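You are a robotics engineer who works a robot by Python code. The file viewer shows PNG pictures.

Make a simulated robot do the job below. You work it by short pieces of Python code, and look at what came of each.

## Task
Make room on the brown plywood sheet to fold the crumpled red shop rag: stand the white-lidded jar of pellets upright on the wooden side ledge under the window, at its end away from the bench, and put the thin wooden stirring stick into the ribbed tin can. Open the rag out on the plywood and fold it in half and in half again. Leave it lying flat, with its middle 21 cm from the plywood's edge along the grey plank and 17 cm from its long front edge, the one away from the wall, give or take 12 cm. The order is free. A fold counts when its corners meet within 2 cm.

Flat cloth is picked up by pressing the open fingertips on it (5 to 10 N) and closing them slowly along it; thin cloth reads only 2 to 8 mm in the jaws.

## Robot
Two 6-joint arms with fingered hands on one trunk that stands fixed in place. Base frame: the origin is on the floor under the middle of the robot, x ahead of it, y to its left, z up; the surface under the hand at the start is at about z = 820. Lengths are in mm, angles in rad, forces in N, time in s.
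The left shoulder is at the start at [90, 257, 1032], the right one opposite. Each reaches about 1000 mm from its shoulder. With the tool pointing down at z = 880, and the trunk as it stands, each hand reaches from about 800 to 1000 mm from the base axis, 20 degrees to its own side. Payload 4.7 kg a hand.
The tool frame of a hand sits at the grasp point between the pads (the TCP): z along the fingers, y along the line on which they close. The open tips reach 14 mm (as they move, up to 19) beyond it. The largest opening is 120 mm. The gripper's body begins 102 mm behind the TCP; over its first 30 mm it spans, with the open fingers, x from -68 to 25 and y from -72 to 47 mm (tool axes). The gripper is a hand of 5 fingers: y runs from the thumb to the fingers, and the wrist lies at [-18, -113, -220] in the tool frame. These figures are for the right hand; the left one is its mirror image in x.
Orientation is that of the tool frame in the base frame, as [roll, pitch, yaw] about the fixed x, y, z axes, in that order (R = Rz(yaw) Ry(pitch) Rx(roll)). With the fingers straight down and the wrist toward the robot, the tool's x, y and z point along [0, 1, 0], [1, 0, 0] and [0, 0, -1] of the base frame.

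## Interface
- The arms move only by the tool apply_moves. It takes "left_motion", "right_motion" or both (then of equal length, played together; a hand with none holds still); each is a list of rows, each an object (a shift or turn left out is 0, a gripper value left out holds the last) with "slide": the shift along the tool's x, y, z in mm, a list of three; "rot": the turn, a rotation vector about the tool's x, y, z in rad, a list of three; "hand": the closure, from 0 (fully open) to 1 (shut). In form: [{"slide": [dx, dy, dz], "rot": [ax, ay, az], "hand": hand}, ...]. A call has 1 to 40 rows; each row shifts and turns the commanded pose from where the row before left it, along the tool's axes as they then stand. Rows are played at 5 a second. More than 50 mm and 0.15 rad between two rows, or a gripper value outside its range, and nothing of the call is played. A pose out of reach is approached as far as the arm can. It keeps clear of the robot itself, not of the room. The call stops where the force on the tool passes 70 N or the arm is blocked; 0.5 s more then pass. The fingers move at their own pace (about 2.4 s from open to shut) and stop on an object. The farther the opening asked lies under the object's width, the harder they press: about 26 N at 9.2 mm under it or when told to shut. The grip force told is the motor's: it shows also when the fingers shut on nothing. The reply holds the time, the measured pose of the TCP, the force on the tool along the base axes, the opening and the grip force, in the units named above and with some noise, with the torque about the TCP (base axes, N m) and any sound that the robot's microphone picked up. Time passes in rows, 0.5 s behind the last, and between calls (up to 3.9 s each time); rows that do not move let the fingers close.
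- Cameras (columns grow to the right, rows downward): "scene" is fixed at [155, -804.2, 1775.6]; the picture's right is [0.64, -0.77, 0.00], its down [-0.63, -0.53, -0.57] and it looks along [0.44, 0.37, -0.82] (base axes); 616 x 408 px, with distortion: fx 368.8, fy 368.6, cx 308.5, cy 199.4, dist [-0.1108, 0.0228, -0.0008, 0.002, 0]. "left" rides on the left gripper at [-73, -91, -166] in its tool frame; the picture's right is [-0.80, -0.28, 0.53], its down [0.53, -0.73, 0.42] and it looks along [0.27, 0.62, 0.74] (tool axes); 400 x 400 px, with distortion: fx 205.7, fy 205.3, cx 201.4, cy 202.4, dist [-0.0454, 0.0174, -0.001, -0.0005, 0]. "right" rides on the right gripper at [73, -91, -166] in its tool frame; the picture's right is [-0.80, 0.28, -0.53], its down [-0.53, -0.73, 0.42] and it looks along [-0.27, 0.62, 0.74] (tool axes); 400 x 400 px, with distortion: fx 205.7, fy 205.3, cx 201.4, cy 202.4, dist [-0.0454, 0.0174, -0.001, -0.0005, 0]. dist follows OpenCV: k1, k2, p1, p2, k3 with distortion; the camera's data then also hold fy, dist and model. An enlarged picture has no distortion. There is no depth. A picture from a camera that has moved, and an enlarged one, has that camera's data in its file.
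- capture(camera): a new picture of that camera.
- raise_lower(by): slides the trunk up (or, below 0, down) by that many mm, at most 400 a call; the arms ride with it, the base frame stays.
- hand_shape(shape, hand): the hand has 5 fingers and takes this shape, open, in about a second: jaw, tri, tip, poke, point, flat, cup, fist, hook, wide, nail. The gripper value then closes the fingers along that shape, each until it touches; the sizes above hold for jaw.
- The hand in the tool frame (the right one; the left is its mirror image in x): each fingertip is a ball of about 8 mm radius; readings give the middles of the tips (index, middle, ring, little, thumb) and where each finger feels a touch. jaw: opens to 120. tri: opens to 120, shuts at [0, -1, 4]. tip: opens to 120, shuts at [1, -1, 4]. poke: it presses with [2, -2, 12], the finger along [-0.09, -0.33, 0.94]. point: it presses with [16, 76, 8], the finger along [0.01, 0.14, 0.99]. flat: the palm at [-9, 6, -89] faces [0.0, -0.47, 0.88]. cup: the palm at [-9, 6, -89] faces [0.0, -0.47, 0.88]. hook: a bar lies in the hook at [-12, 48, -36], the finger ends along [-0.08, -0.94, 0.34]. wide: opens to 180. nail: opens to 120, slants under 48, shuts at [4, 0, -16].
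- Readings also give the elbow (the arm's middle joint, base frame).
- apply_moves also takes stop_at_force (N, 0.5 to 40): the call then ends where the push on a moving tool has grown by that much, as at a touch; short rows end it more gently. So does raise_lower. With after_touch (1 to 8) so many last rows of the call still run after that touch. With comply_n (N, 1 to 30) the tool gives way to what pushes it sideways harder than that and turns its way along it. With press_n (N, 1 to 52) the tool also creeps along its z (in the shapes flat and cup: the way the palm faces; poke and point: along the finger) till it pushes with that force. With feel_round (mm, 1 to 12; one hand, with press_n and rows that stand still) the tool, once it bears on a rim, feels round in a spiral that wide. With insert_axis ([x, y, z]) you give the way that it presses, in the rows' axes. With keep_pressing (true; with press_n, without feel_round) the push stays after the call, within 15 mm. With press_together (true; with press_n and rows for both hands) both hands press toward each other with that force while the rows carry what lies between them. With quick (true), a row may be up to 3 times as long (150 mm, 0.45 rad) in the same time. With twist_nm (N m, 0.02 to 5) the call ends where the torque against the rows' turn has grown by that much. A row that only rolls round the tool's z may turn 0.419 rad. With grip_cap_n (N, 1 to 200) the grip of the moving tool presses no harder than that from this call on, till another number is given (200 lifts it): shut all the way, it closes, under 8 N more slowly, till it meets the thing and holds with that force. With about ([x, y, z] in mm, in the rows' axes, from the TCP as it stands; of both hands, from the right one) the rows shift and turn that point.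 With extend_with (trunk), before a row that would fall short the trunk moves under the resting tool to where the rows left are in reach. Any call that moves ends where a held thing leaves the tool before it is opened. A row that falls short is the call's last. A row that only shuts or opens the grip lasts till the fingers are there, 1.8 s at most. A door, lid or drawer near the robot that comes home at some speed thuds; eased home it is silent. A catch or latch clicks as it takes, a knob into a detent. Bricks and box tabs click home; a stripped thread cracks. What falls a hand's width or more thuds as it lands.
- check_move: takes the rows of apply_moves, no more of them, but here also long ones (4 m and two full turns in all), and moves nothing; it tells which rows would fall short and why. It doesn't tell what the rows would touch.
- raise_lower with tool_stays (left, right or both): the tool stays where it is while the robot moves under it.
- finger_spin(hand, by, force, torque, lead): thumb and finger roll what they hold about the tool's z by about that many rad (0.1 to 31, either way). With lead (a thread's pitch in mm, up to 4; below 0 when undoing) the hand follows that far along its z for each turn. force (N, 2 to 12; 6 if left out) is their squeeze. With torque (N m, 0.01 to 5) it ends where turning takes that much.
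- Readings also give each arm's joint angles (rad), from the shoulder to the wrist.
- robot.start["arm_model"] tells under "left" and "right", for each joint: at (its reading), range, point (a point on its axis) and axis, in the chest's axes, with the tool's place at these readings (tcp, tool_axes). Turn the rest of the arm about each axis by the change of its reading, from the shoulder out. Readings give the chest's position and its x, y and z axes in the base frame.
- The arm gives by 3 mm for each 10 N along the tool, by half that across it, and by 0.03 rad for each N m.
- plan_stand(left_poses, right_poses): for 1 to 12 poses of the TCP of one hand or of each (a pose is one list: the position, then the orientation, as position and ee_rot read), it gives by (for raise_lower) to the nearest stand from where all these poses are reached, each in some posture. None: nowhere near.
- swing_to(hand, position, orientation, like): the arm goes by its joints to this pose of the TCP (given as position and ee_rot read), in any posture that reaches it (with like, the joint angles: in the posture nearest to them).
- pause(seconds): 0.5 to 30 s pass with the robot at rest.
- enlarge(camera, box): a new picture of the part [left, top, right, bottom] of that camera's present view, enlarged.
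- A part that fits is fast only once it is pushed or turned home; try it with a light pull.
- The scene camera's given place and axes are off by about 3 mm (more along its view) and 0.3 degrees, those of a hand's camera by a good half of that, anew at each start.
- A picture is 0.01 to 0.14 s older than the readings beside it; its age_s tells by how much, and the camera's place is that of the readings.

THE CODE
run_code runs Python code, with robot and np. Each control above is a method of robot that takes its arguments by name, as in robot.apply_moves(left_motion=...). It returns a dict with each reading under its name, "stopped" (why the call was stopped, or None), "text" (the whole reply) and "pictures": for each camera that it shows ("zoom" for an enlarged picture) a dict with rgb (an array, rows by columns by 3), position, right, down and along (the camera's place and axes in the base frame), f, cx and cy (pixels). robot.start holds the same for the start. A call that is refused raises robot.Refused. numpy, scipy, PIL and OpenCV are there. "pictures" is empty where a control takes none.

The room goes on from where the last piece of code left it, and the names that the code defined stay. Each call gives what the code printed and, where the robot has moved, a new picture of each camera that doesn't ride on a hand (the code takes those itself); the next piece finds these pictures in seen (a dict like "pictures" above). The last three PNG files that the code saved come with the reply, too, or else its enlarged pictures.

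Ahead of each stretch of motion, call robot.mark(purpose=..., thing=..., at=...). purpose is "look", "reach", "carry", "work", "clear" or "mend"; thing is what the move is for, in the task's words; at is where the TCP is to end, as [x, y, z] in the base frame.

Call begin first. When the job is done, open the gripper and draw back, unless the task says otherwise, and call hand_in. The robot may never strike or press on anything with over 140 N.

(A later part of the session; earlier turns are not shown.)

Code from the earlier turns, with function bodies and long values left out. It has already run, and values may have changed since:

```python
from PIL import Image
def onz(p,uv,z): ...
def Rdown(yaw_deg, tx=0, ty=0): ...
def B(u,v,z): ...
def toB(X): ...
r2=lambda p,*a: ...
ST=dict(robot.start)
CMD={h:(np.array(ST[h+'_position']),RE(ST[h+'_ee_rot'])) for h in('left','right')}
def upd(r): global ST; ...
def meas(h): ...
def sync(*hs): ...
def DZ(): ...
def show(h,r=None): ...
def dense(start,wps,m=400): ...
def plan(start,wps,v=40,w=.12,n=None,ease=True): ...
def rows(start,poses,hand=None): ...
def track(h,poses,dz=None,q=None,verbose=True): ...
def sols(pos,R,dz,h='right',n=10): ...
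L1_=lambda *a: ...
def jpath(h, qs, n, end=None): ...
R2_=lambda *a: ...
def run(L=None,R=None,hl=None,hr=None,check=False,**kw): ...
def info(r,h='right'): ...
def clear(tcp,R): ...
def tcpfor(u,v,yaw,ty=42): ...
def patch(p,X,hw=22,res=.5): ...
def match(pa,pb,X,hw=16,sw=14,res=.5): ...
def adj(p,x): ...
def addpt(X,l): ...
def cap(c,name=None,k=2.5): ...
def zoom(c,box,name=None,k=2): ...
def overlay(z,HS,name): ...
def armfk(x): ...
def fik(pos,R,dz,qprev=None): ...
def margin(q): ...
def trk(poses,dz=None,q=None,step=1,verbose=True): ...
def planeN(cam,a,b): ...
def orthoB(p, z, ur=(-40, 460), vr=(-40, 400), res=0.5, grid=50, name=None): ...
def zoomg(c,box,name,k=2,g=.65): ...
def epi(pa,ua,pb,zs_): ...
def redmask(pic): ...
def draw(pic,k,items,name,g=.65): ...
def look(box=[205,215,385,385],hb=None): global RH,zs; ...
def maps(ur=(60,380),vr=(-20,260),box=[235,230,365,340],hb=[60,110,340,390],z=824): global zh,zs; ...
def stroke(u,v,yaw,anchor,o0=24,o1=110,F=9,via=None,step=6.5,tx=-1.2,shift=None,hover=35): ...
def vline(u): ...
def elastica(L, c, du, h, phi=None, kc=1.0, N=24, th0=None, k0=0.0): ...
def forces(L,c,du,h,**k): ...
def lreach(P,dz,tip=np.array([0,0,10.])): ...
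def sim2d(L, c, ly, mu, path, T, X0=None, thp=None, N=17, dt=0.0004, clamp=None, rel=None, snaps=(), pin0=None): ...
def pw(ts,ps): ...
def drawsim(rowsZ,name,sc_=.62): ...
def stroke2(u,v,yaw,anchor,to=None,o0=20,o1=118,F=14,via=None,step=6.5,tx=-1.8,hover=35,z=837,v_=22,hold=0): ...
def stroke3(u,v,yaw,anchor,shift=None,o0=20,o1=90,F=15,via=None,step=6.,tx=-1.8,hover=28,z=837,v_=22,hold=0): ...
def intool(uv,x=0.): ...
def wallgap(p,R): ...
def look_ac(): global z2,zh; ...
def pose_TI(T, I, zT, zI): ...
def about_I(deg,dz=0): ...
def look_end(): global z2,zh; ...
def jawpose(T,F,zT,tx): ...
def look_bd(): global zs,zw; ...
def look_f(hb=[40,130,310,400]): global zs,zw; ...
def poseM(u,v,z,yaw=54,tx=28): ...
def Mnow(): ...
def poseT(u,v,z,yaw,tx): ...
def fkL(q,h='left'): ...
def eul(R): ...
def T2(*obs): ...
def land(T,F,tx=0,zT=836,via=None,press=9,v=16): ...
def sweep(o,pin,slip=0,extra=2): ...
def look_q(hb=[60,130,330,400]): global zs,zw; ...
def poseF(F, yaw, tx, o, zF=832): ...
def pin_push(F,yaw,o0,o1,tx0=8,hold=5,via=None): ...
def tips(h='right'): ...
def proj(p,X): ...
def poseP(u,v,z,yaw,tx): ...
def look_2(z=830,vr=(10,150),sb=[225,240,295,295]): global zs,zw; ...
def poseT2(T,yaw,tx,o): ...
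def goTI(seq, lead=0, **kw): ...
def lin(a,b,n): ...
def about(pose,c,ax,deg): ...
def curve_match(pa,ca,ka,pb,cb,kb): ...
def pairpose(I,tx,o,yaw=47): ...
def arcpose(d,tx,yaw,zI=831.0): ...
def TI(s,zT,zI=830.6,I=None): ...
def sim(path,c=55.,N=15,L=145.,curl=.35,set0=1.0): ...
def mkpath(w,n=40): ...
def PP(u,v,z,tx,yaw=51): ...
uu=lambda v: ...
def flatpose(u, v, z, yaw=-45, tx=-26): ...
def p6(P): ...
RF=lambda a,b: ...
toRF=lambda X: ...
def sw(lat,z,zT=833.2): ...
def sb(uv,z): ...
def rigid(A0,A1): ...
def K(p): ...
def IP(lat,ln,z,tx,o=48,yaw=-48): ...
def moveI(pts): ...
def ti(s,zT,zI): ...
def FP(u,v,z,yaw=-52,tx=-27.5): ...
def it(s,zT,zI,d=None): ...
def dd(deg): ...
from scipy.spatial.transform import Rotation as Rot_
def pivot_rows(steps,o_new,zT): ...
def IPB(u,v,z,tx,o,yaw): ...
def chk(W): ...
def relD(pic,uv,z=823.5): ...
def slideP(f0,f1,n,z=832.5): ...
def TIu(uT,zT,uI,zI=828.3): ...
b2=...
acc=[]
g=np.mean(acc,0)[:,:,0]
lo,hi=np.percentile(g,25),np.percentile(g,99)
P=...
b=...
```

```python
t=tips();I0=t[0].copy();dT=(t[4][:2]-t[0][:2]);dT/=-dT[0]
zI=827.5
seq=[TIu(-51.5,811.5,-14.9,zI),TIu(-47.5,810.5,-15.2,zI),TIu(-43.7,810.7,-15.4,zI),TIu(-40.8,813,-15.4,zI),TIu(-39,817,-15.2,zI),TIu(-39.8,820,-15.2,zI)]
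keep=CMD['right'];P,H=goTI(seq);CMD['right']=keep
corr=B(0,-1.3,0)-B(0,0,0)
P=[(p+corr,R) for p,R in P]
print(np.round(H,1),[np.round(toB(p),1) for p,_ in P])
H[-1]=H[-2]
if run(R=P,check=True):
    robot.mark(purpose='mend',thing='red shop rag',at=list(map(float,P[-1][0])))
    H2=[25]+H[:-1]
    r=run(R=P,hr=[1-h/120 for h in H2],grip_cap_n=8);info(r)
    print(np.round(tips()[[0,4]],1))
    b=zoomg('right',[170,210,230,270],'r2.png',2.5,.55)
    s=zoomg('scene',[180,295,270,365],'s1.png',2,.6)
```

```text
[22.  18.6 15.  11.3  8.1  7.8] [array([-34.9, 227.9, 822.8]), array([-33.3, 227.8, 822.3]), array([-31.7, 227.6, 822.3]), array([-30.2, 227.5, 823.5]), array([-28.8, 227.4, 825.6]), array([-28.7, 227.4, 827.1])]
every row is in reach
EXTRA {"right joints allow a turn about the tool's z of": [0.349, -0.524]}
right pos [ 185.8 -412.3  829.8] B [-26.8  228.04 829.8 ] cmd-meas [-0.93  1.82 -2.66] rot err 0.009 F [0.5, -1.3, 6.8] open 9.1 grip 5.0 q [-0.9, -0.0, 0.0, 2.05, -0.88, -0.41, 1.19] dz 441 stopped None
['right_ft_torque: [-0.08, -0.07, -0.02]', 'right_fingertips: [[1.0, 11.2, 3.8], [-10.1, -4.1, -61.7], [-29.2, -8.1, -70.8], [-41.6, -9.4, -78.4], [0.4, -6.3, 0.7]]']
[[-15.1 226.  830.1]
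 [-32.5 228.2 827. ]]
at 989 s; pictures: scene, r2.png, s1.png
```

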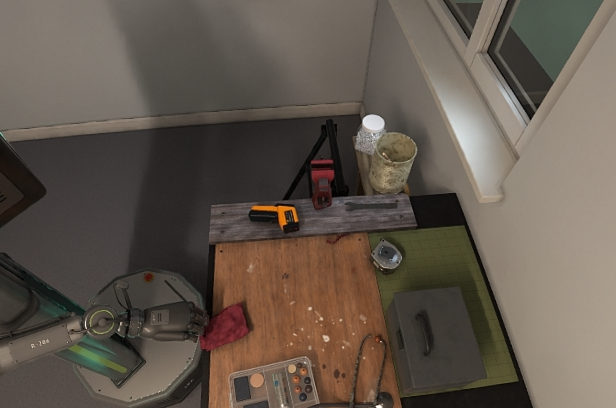

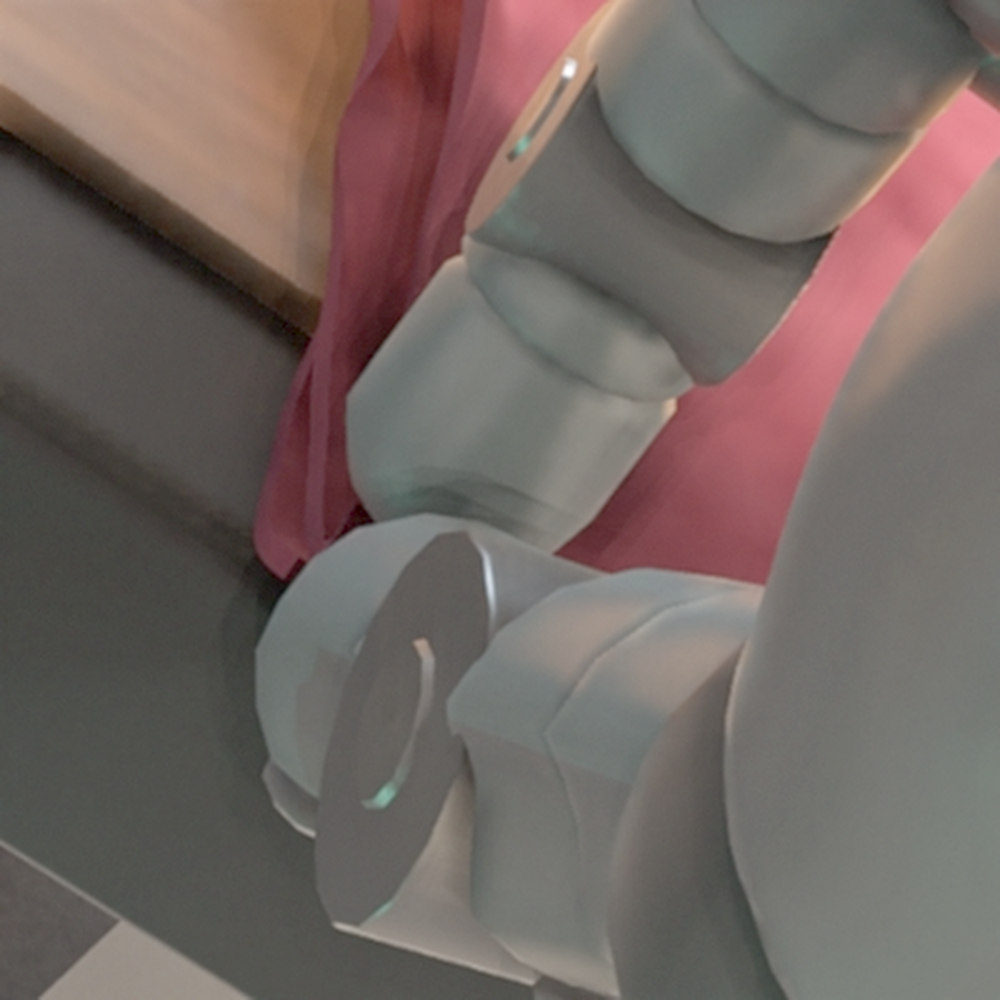

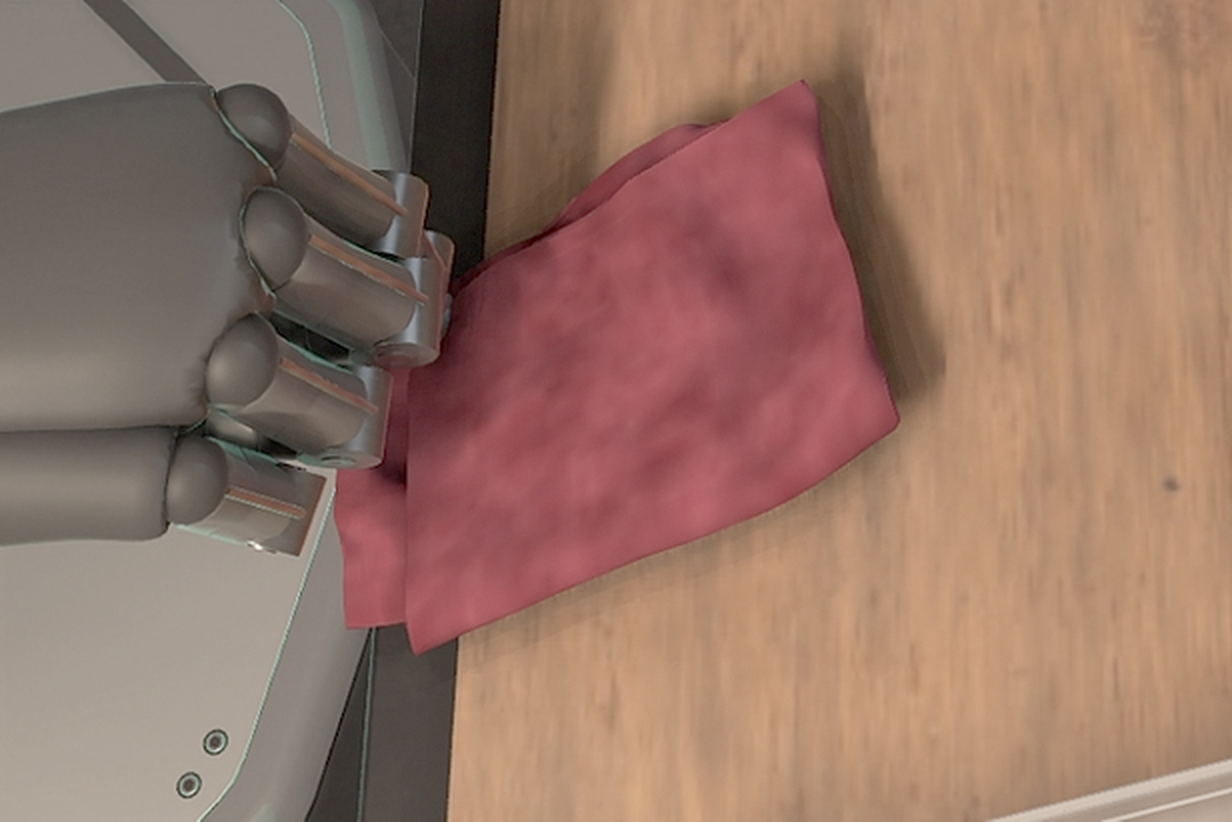

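```python
for i in range(3):
    r=upd(robot.pause(seconds=4))
    print(r['t'],ST['right_opening'],ST['right_grasp_force'],ST['right_mean force'],np.round(tips()[[0,4]],1).tolist())
b=zoomg('right',[170,210,230,270],'r2.png',2.5,.55)
s=zoomg('scene',[190,315,225,345],'s1.png',2,.5)
```

```text
992.7 3.8 1.0 [-0.26, -0.26, 6.57] [[-15.7, 226.1, 828.5], [-36.5, 229.7, 822.1]]
996.7 3.8 0.3 [-0.37, -0.28, 6.98] [[-15.7, 226.1, 828.5], [-36.6, 229.6, 822.1]]
1000.7 3.8 0.7 [-0.43, -0.12, 6.84] [[-15.7, 226.1, 828.5], [-36.6, 229.6, 822.1]]
at 1001 s; pictures: scene, r2.png, s1.png
```

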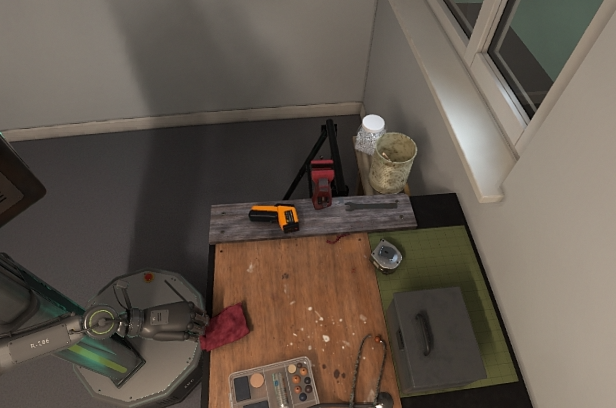

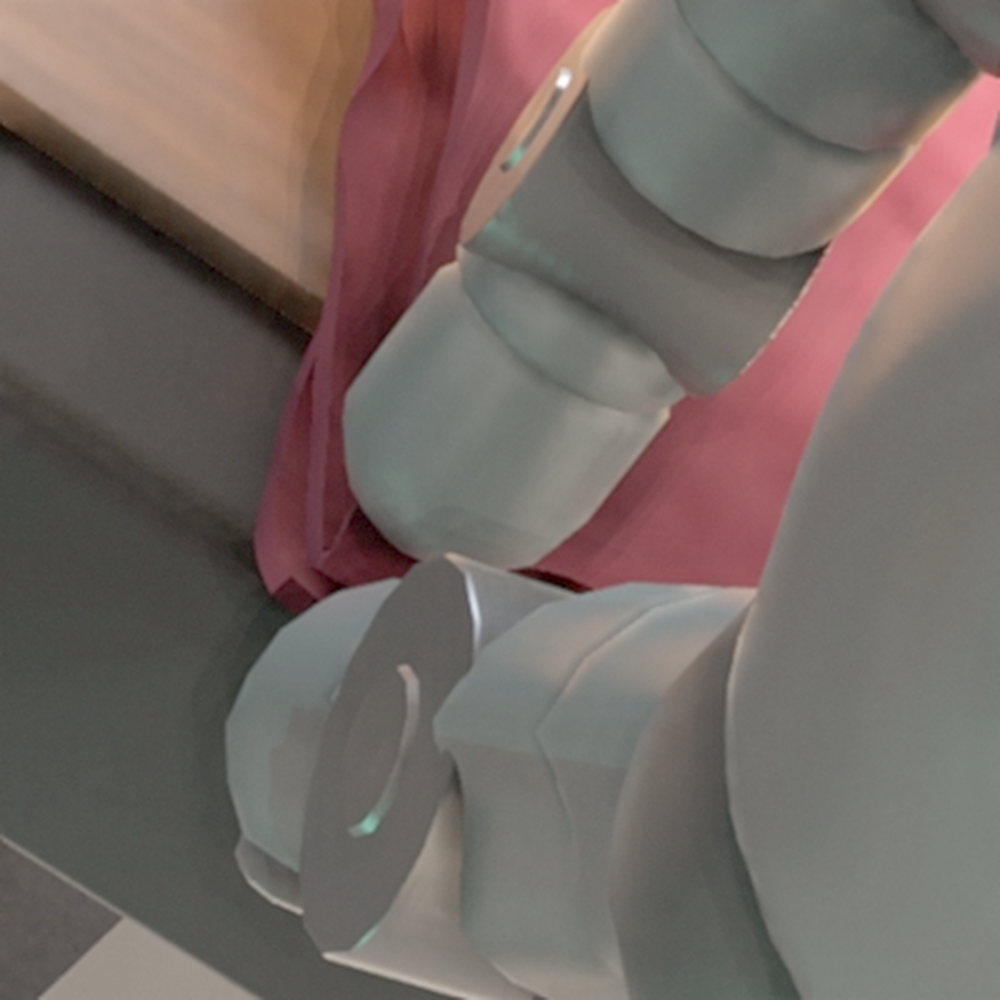

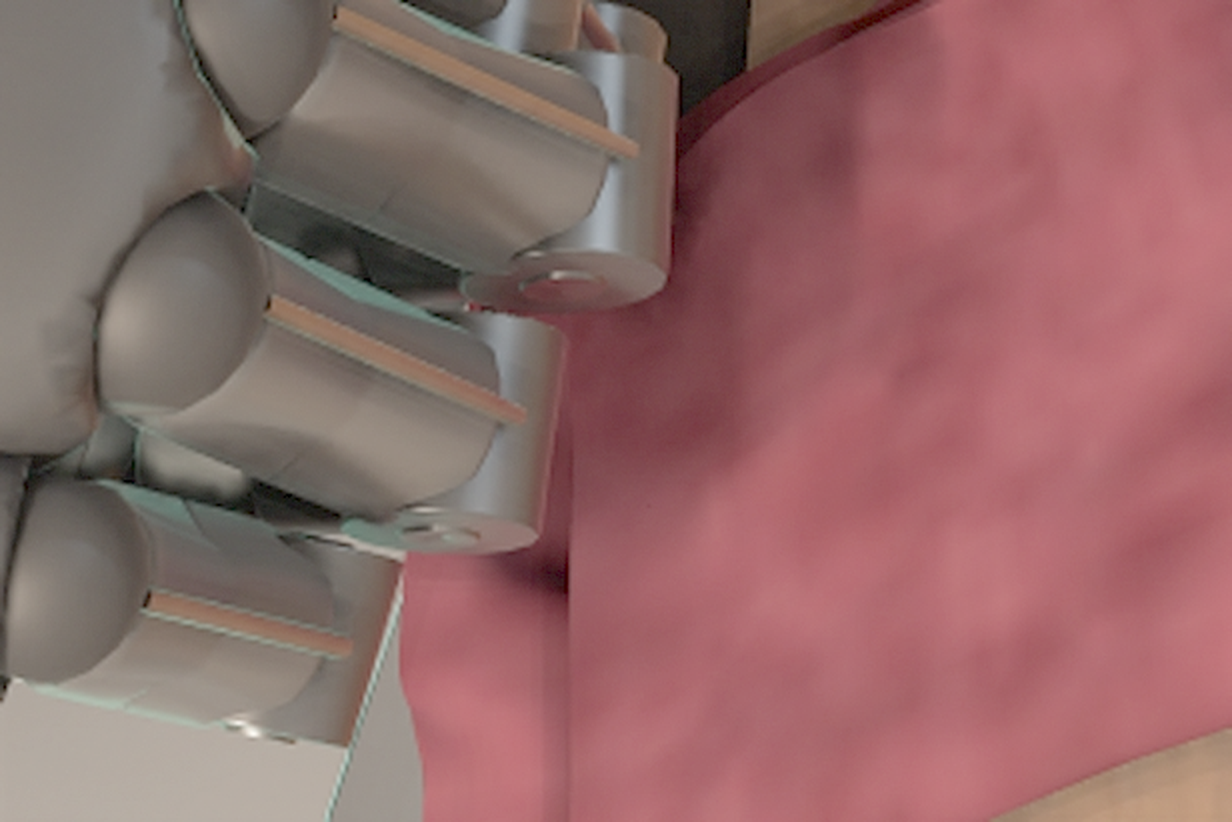

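```python
t=tips();I0=t[0].copy();dT=(t[4][:2]-t[0][:2]);dT/=-dT[0]
zI=827.3
seq=[TIu(-41,821,-15.7,zI),TIu(-45.5,820,-15.7,zI),TIu(-50,819,-15.7,zI),TIu(-54,818,-15.7,zI)]
keep=CMD['right'];P,H=goTI(seq);CMD['right']=keep
P=[(p+corr,R) for p,R in P]
print(np.round(H,1),[np.round(toB(p),1) for p,_ in P])
robot.mark(purpose='mend',thing='red shop rag',at=list(map(float,P[-1][0])))
H2=[H[0]]+H
r=run(R=P+[P[-1]],hr=[1-h/120 for h in H2],grip_cap_n=200);info(r)
print(np.round(tips()[[0,4]],1))
b=zoomg('right',[170,210,230,270],'r2.png',2.5,.55)
```

```text
[ 8.4 13.1 17.8 21.9] [array([-30. , 227.1, 827.8]), array([-32.2, 227.5, 827.3]), array([-34.5, 227.9, 826.8]), array([-36.5, 228.2, 826.3])]
EXTRA {"right joints allow a turn about the tool's z of": [0.349, -3.316]}
right pos [ 178.8 -405.3  828.2] B [-36.7  228.04 828.2 ] cmd-meas [ 0.01 -0.3  -1.85] rot err 0.010 F [1.5, 0.7, 5.1] open 23.5 grip 0.0 q [-0.91, 0.0, 0.0, 2.08, -0.71, -0.45, 1.04] dz 441 stopped None
['right_ft_torque: [-0.05, -0.11, 0.0]', 'right_fingertips: [[1.2, 20.3, 3.7], [-10.6, -4.2, -55.2], [-29.2, -8.9, -66.6], [-42.9, -10.1, -73.9], [-0.5, -19.7, 4.5]]']
[[-16.4 224.9 830.5]
 [-54.1 230.1 818.2]]
at 1002 s; pictures: scene, r2.png
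```

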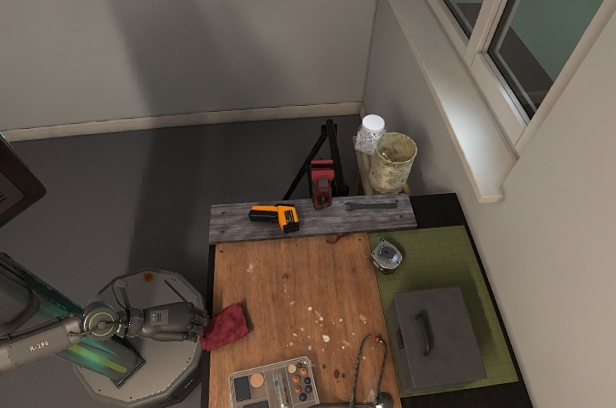

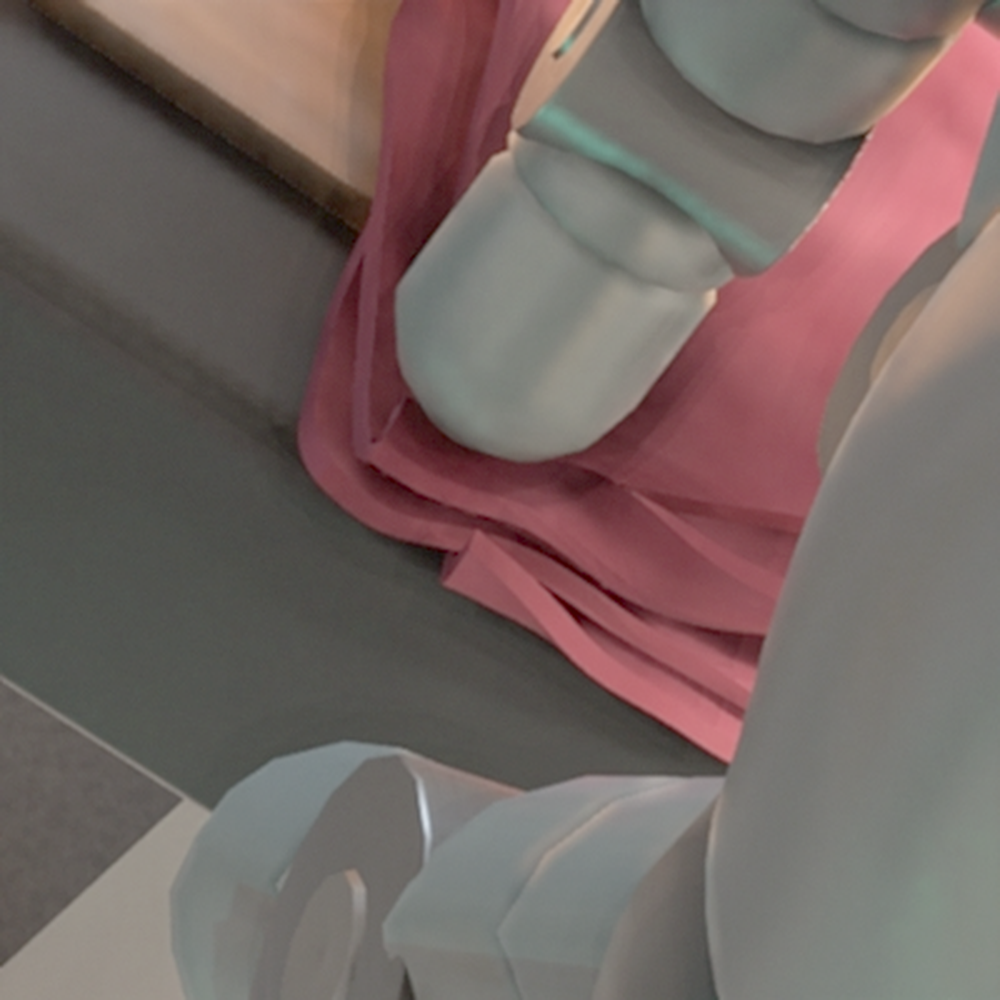

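```python
for z in (821,824,827): print(z,relD(b,(472,535),z)[0])
sync('right')
P=[IPB(-16.4,225,835,-17,23,-39),IPB(-16.4,225,843,-15,24,-39),IPB(-16,225,853,-12,28,-39),IPB(-10,225,863,-8,34,-39),IPB(2,225,869,-3,42,-39)]
robot.mark(purpose='mend',thing='red shop rag',at=list(map(float,IPB(72,225,834,25,42,-39)[0])))
if run(R=P,check=True):
    r=run(R=P,hr=[1-h/120 for h in (23.5,23.5,23.5,42,42)]);info(r)
    print(np.round(tips()[[0,4]],1))
    b1=zoomg('right',[165,230,215,280],'r2.png',2.5,.55)
    s=zoomg('scene',[180,295,270,365],'s1.png',2,.6)
```

```text
821 [-24.5 229.8 821. ]
824 [-27.8 228.5 824. ]
827 [-31.1 227.2 827. ]
every row is in reach
EXTRA {"right joints allow a turn about the tool's z of": [1.396, -3.142]}
right pos [ 185.9 -413.9  870.4] B [-25.6 229.1 870.4] cmd-meas [-0.84  1.58  2.06] rot err 0.008 F [0.5, 0.0, 0.3] open 41.7 grip 0.1 q [-0.85, 0.17, 0.0, 2.31, -0.24, -0.93, 0.73] dz 441 stopped None
['right_ft_torque: [-0.01, 0.0, 0.03]', 'right_fingertips: [[-0.2, 30.1, 4.9], [-10.6, -4.2, -55.2], [-29.2, -8.9, -66.6], [-42.9, -10.1, -73.9], [0.3, -29.8, 3.3]]']
[[  4.6 226.3 867. ]
 [-55.1 231.7 865.6]]
at 1004 s; pictures: scene, r2.png, s1.png
```

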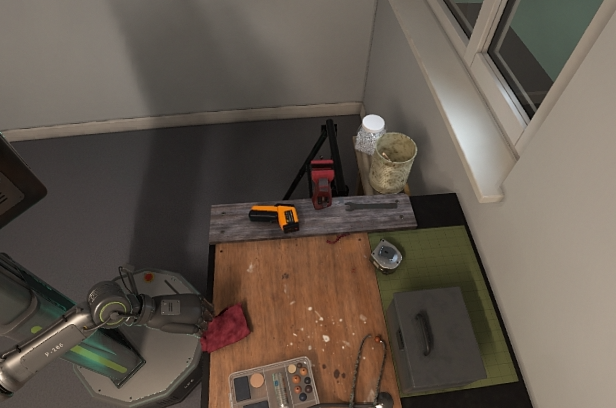

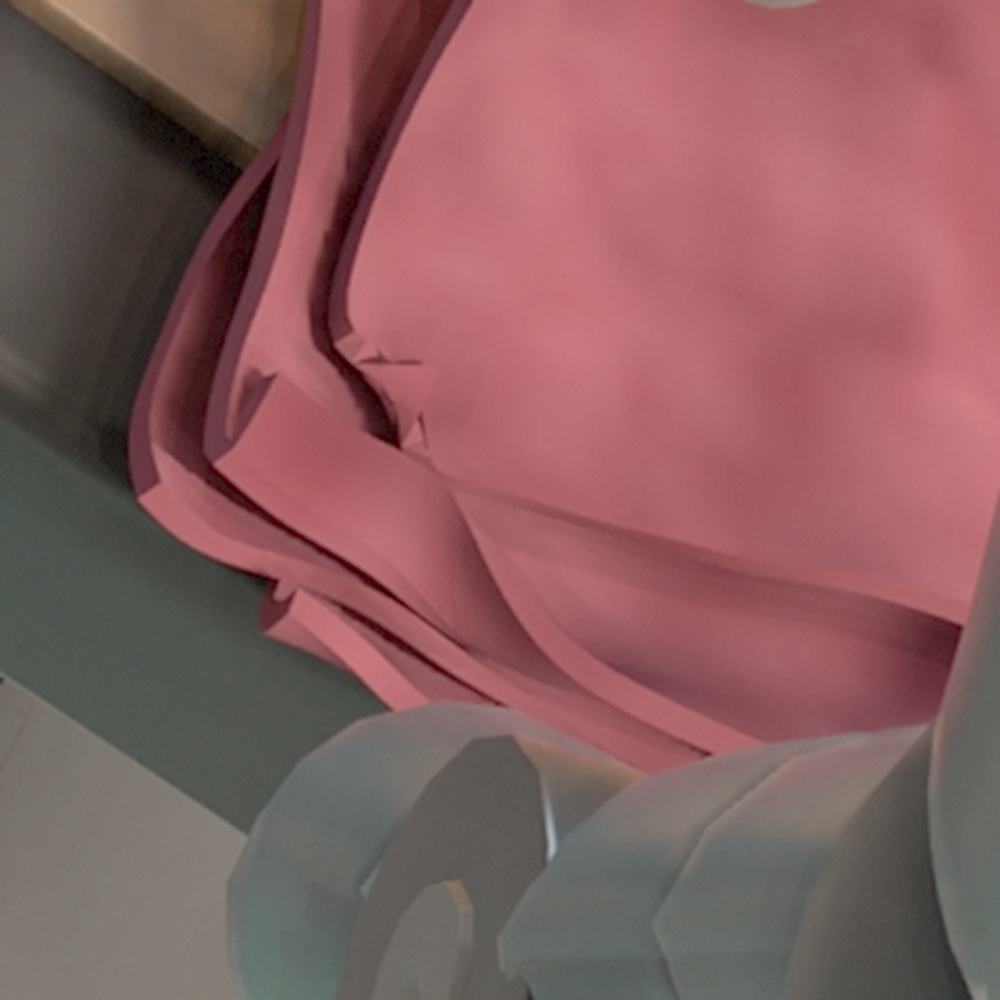

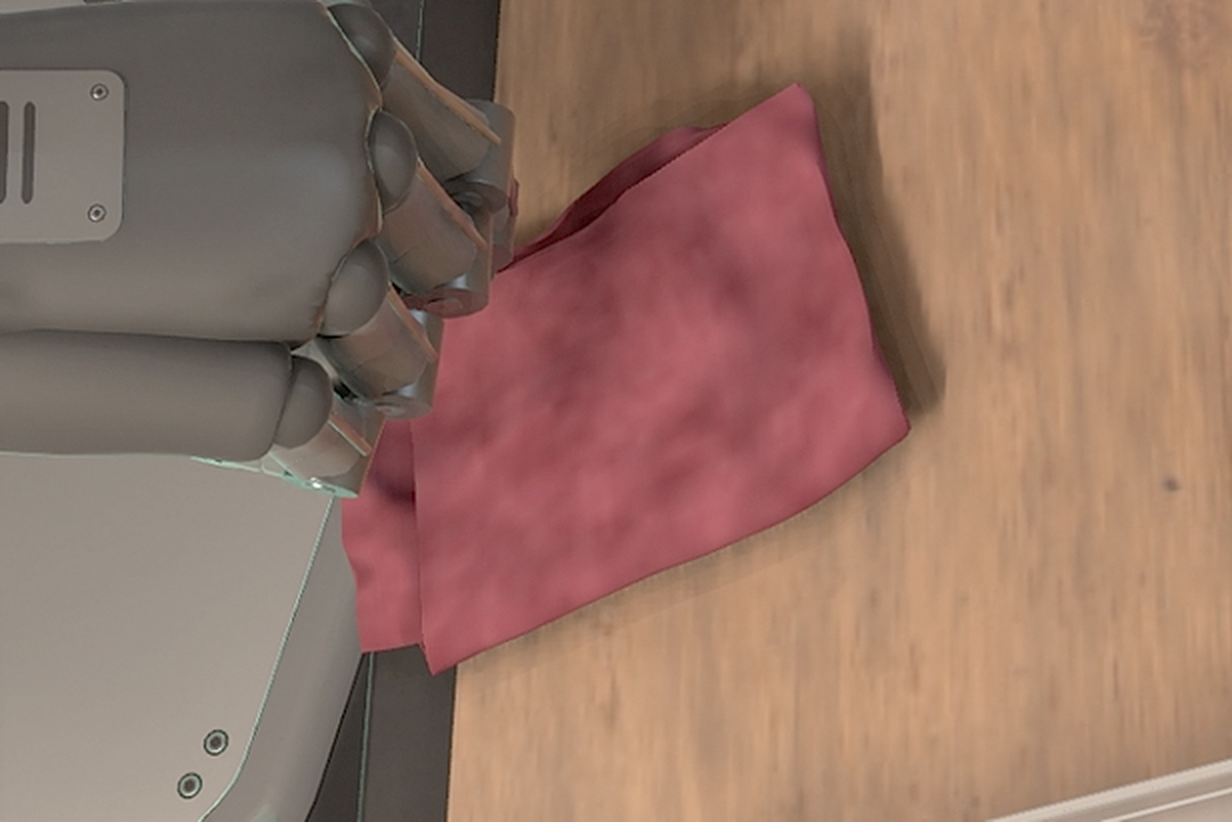

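```python
for uv,z in [((798,84),846),((909,430),830),((436,673),828)]: print(np.round(toB(onz(s,np.array(uv)/2,z)),1))
up=IPB(72,232,858,22,42,-39)
P=plan(CMD['right'],[IPB(40,229,870,10,42,-39),up],v=20,w=.09)
if run(R=P,check=True):
    r=run(R=P);info(r)
    print(np.round(tips()[[0,4]],1))
    a=zoomg('right',[80,200,280,400],'r1.png',2.5,.55)
```

```text
[ 74.9 184.3 846. ]
[ 99.4 262.2 830. ]
[ -5.7 305.1 828. ]
every row is in reach
EXTRA {"right joints allow a turn about the tool's z of": [0.698, -2.618]}
right pos [ 231.6 -469.6  870.4] B [ 46.1  236.17 870.4 ] cmd-meas [1.29 0.17 3.21] rot err 0.011 F [0.1, -0.3, -0.2] open 41.8 grip 0.0 q [-0.55, 0.67, 0.0, 2.2, 0.39, -1.41, 0.92] dz 441 stopped None
['right_ft_torque: [-0.01, 0.01, -0.02]', 'right_fingertips: [[-0.2, 30.1, 4.9], [-10.6, -4.2, -55.2], [-29.2, -8.9, -66.6], [-42.9, -10.1, -73.9], [0.3, -29.8, 3.3]]']
[[ 72.  233.9 854.5]
 [ 17.4 238.7 878.6]]
at 1006 s; pictures: scene, r1.png
```

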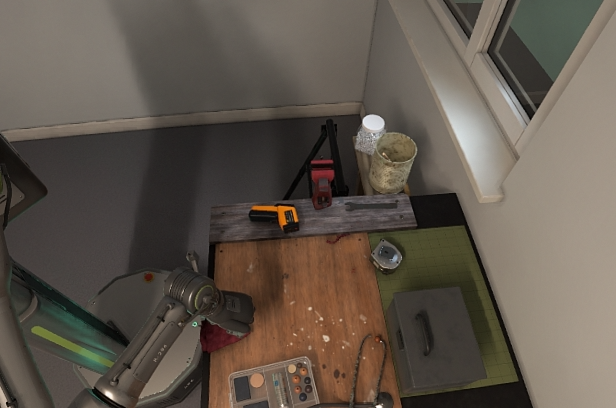

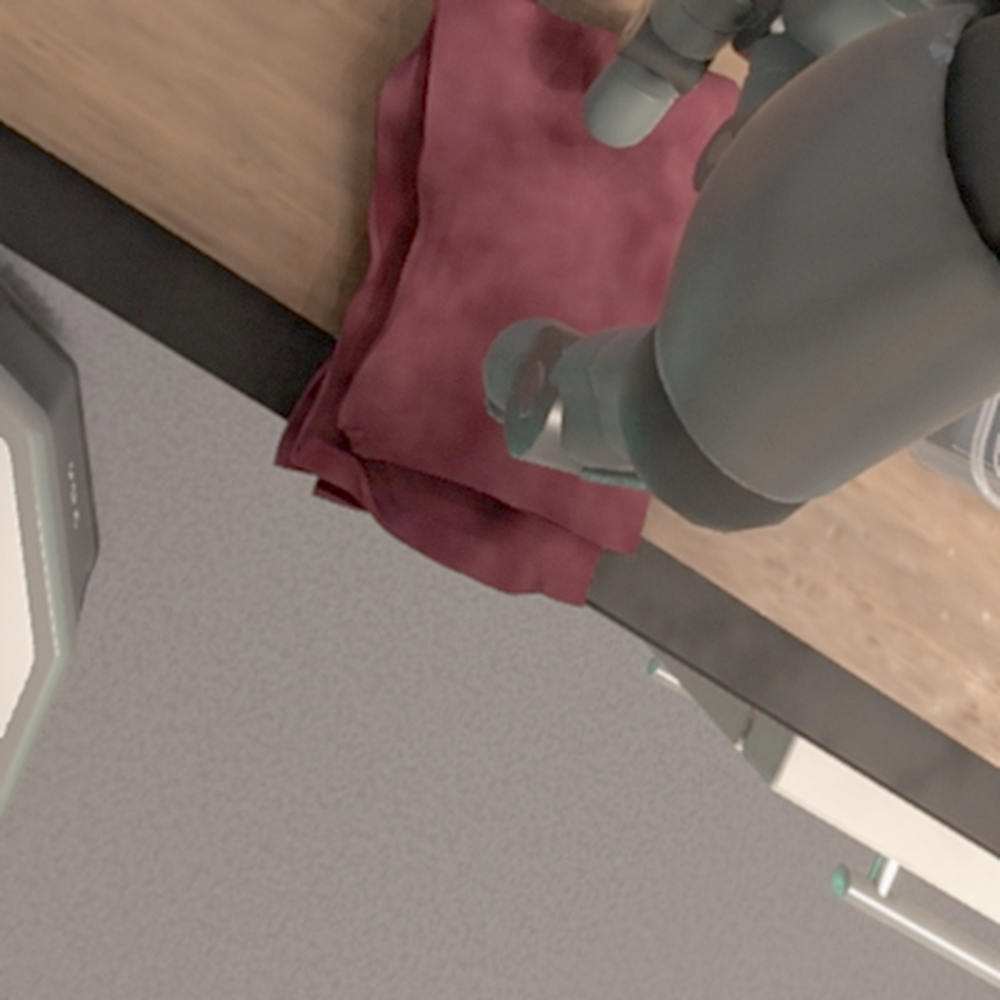

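```python
b2=zoomg('right',[128,272,164,308],'r2.png',2.5,.45)
```

```text
at 1006 s; pictures: r2.png
```

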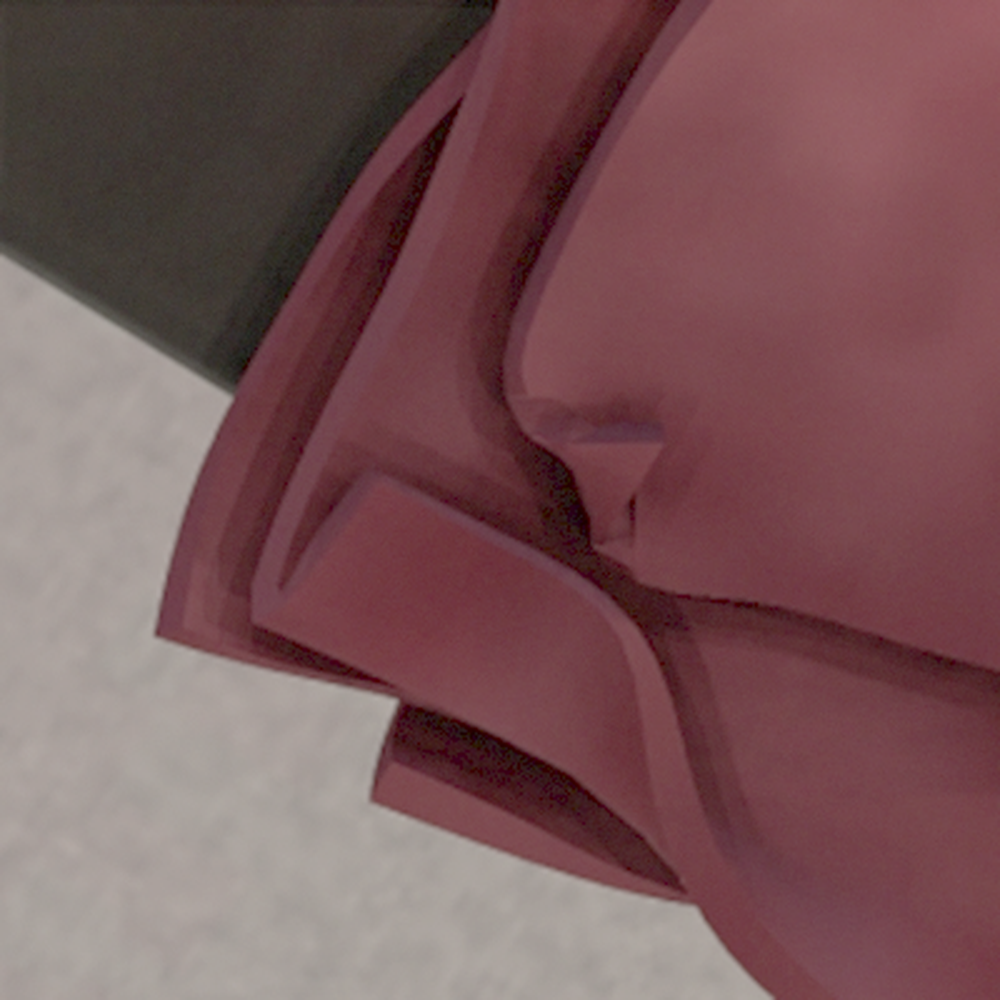

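```python
pts={}
for n,u1,u2 in [('C',(435,366),(663,443)),('A',(275,376),(376,478)),('B',(148,490),(160,634)),('D',(295,593),(385,775))]:
    X,e=T2((b1,u1,2.5),(b2,u2,2.5));pts[n]=X;print(n,X,e)
import itertools
def report(pts):
    for p_,q_ in itertools.combinations(pts,2):
        d=pts[p_]-pts[q_];print(p_,q_,'plan %.1f 3D %.1f'%(np.hypot(*d[:2]),np.linalg.norm(d)))
report(pts)
```

```text
C [-14.2 232.9 830.7] [0.1, 0.1]
A [-20.5 224.3 830.5] [0.3, 0.3]
B [-29.3 221.5 827.9] [0.3, 0.3]
D [-29.5 231.9 827.9] [0.2, 0.2]
C A plan 10.7 3D 10.7
C B plan 18.9 3D 19.1
C D plan 15.3 3D 15.6
A B plan 9.2 3D 9.6
A D plan 11.8 3D 12.1
B D plan 10.4 3D 10.4
at 1006 s; pictures: none, as the robot has not moved
```

```python
yw=-52
P=plan(CMD['right'],[IPB(35,229,872,5,34,-44),IPB(-11.5,224,858,-17,25,yw)],v=20,w=.09)
n0=len(P)
P+=[IPB(-11.5,224,z,tx,25,yw) for z,tx in ((850,-19),(842,-20),(835,-21),(830.5,-21),(828,-21))]
H=[42]*2+[34]*3+[25]*(len(P)-5)
ok=run(R=P+[IPB(-11.5,224,828,-26,14,yw),IPB(-11.5,224,828,-12,6,yw)],check=True)
if not ok:
    for yw in (-48,-45,-42):
        print(yw,chk([IPB(35,229,872,5,34,-44),IPB(-11.5,224,858,-17,25,yw),IPB(-11.5,224,828,-21,25,yw),IPB(-11.5,224,828,-26,14,yw)])[:150])
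```

```text
right hand would fall short: row 10, 11, 12, 13, 14, 15, 16 (row 10: the arm would meet the robot's body; short by 3.0 mm and 0.017 rad; another posture of the arm reaches the last pose; with extend_with the robot looks for a place from which the rows are in reach)
-48 right hand would fall short: row 4 (row 4: the arm would meet the robot's body; short by 5.0 mm and 0.087 rad; no clear posture reaches the last pose 
-45 every row is in reach
-42 every row is in reach
at 1006 s; pictures: scene
```

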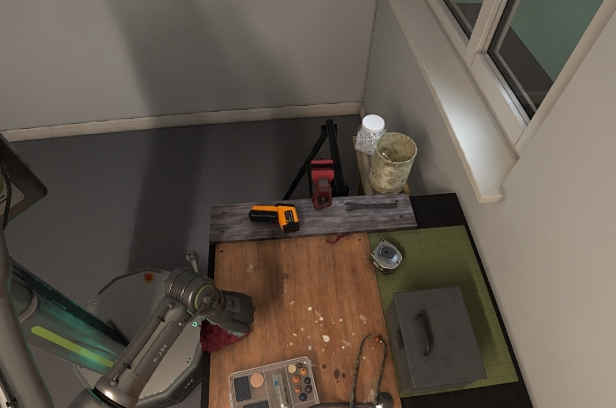

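```python
yw=-44
P=plan(CMD['right'],[IPB(35,228,874,5,34,-42),IPB(-11.5,221,858,-17,25,yw)],v=20,w=.09)
P+=[IPB(-11.5,221,z,tx,25,yw) for z,tx in ((850,-19),(842,-20),(835,-21),(830.5,-21),(828,-21),(827.5,-21))]
H=[42]*2+[34]*3+[25]*(len(P)-5)
if run(R=P,check=True):
    robot.mark(purpose='mend',thing='red shop rag',at=list(map(float,P[-1][0])))
    r=run(R=P,hr=[1-h/120 for h in H]);info(r)
    print(np.round(tips()[[0,4]],1))
    b=zoomg('right',[170,210,230,270],'r2.png',2.5,.55)
```

```text
every row is in reach
EXTRA {"right joints allow a turn about the tool's z of": [0.0, -0.524]}
right pos [ 183.5 -404.8  825.2] B [-33.73 224.36 825.2 ] cmd-meas [ 2.49  1.04 -0.49] rot err 0.007 F [-1.2, 0.3, 5.5] open 24.1 grip 0.0 q [-0.9, -0.08, 0.0, 2.03, -1.01, -0.44, 1.27] dz 442 stopped None
['right_ft_torque: [-0.09, -0.08, -0.04]', 'right_fingertips: [[-0.3, 20.8, 4.9], [-8.8, -5.6, -55.7], [-30.4, -7.8, -66.1], [-43.8, -10.3, -72.6], [0.0, -21.9, 3.6]]']
[[-12.6 224.3 828.1]
 [-52.9 224.8 814. ]]
at 1009 s; pictures: scene, r2.png
```

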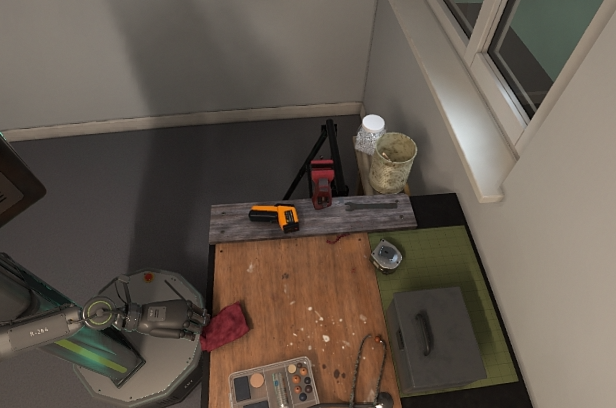

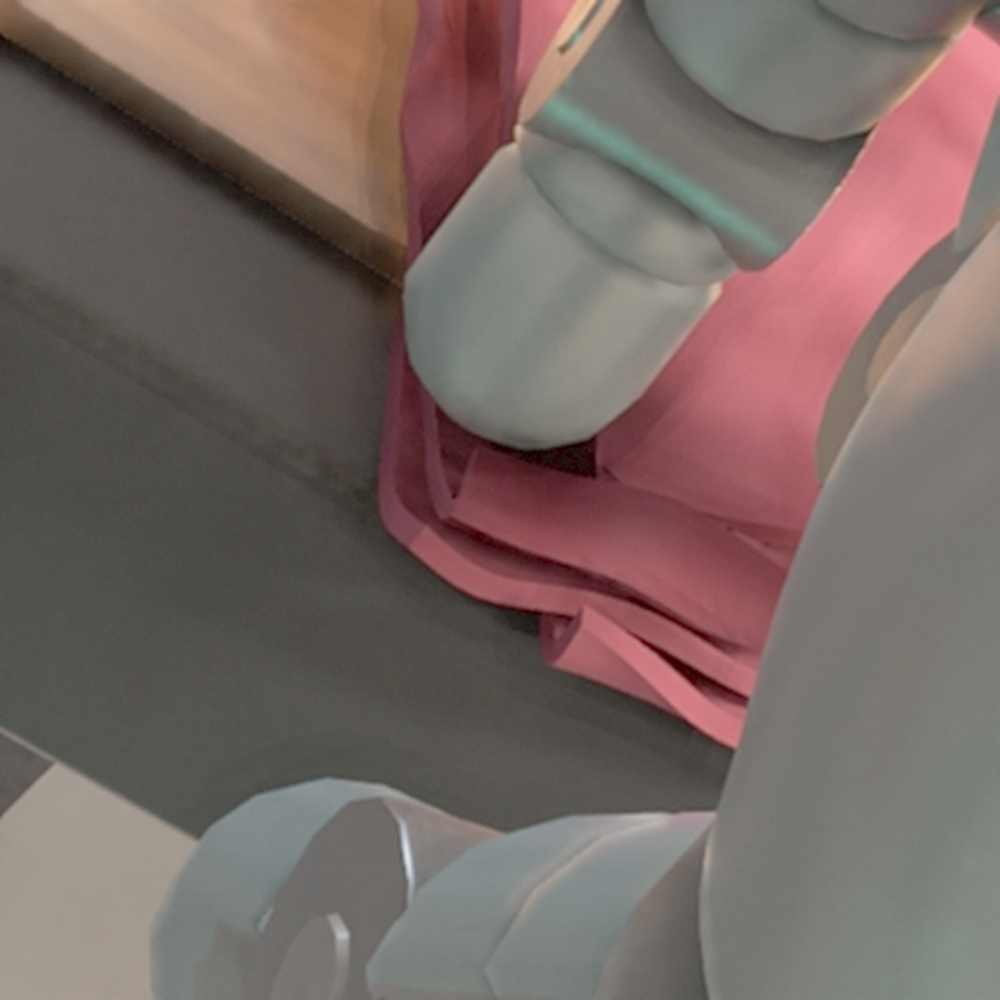

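```python
for z in (822,825,828): print(z,relD(b,(415,535),z))
t=tips();I0=t[0].copy();dT=np.array([-1,-0.03])
zI=827.3
seq=[TIu(-49,813.5,-12.6,zI),TIu(-45,813.5,-12.7,zI),TIu(-41.2,814.5,-12.8,zI),TIu(-38,817,-12.8,zI),TIu(-35.5,821,-12.6,zI),TIu(-33,825.5,-12.4,zI),TIu(-33,828,-12.2,zI)]
keep=CMD['right'];P,H=goTI(seq);CMD['right']=keep
corr=B(0,-2,0)-B(0,0,0)
P=[(p+corr,R) for p,R in P]
print(np.round(H,1),[np.round(toB(p),1) for p,_ in P])
H[-1]=H[-2]
if run(R=P,check=True):
    robot.mark(purpose='mend',thing='red shop rag',at=list(map(float,P[-1][0])))
    H2=[24.1]+H[:-1]
    r=run(R=P,hr=[1-h/120 for h in H2],grip_cap_n=8);info(r)
    print(np.round(tips()[[0,4]],1))
    b=zoomg('right',[170,210,230,270],'r2.png',2.5,.55)
```

```text
822 (array([-28. , 219.7, 822. ]), -15.4, -4.7)
825 (array([-31.7, 218.1, 825. ]), -19.1, -6.5)
828 (array([-35.3, 216.4, 828. ]), -22.7, -8.2)
[20.9 17.1 13.2  9.2  5.8  2.7  2.8] [array([-31.9, 221.6, 824.5]), array([-30.1, 221.6, 824.5]), array([-28.4, 221.7, 825. ]), array([-26.6, 221.7, 826.3]), array([-24.8, 221.8, 828.3]), array([-22.8, 221.8, 830.6]), array([-22.2, 221.9, 831.7])]
every row is in reach
Traceback (most recent call last):
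  File "code387", line 13, in <module>
    r=run(R=P,hr=[1-h/120 for h in H2],grip_cap_n=8);info(r)
  File "code19", line 10, in run
    r=upd(robot.apply_moves(**a,**kw))
          ~~~~~~~~~~~~~~~~~^^^^^^^^^^
Refused: row 6 steps farther than a row can; nothing moved
at 1009 s; pictures: scene
```

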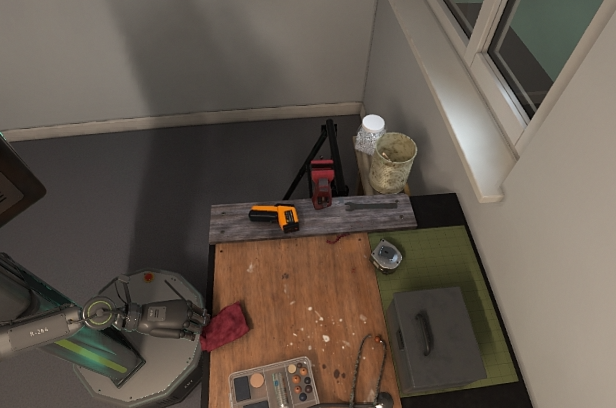

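```python
seq=[TIu(-49,813.5,-12.6,zI),TIu(-45,813.5,-12.7,zI),TIu(-41.2,814.5,-12.8,zI),TIu(-38,817,-12.8,zI),TIu(-35.5,820.5,-12.6,zI),TIu(-33,823.8,-12.4,zI),TIu(-33,826.3,-12.2,zI),TIu(-33,827.5,-12.2,zI)]
keep=CMD['right'];P,H=goTI(seq);CMD['right']=keep
P=[(p+corr,R) for p,R in P]
print(np.round(H,1),[round(Rot_.from_matrix(P[i+1][1]@P[i][1].T).magnitude(),3) for i in range(len(P)-1)])
H2=[24.1]+H[:5]+[2.6,2.6]
r=run(R=P,hr=[1-h/120 for h in H2],grip_cap_n=8);info(r)
print(np.round(tips()[[0,4]],1))
b=zoomg('right',[170,210,230,270],'r2.png',2.5,.55)
```

```text
[20.9 17.1 13.2  9.2  5.9  2.9  2.8  2.8] [0.041, 0.02, 0.035, 0.099, 0.12, 0.12, 0.058]
EXTRA {"right joints allow a turn about the tool's z of": [1.396, -3.142]}
right pos [ 192.6 -411.3  831.7] B [-22.7  222.53 831.7 ] cmd-meas [ 0.77  0.19 -0.2 ] rot err 0.031 F [0.9, -3.6, 9.5] open 5.7 grip 7.9 q [-0.77, 0.12, 0.0, 2.22, -0.3, -1.01, 0.82] dz 442 stopped None
['right_ft_torque: [-0.13, -0.1, 0.0]', 'right_fingertips: [[2.2, 9.2, 3.8], [-9.3, -4.2, -63.8], [-28.6, -8.7, -72.4], [-43.1, -7.7, -79.8], [0.9, -8.3, 3.2]]']
[[-13.5 220.6 827.8]
 [-31.  221.4 828.6]]
at 1012 s; pictures: scene, r2.png
```

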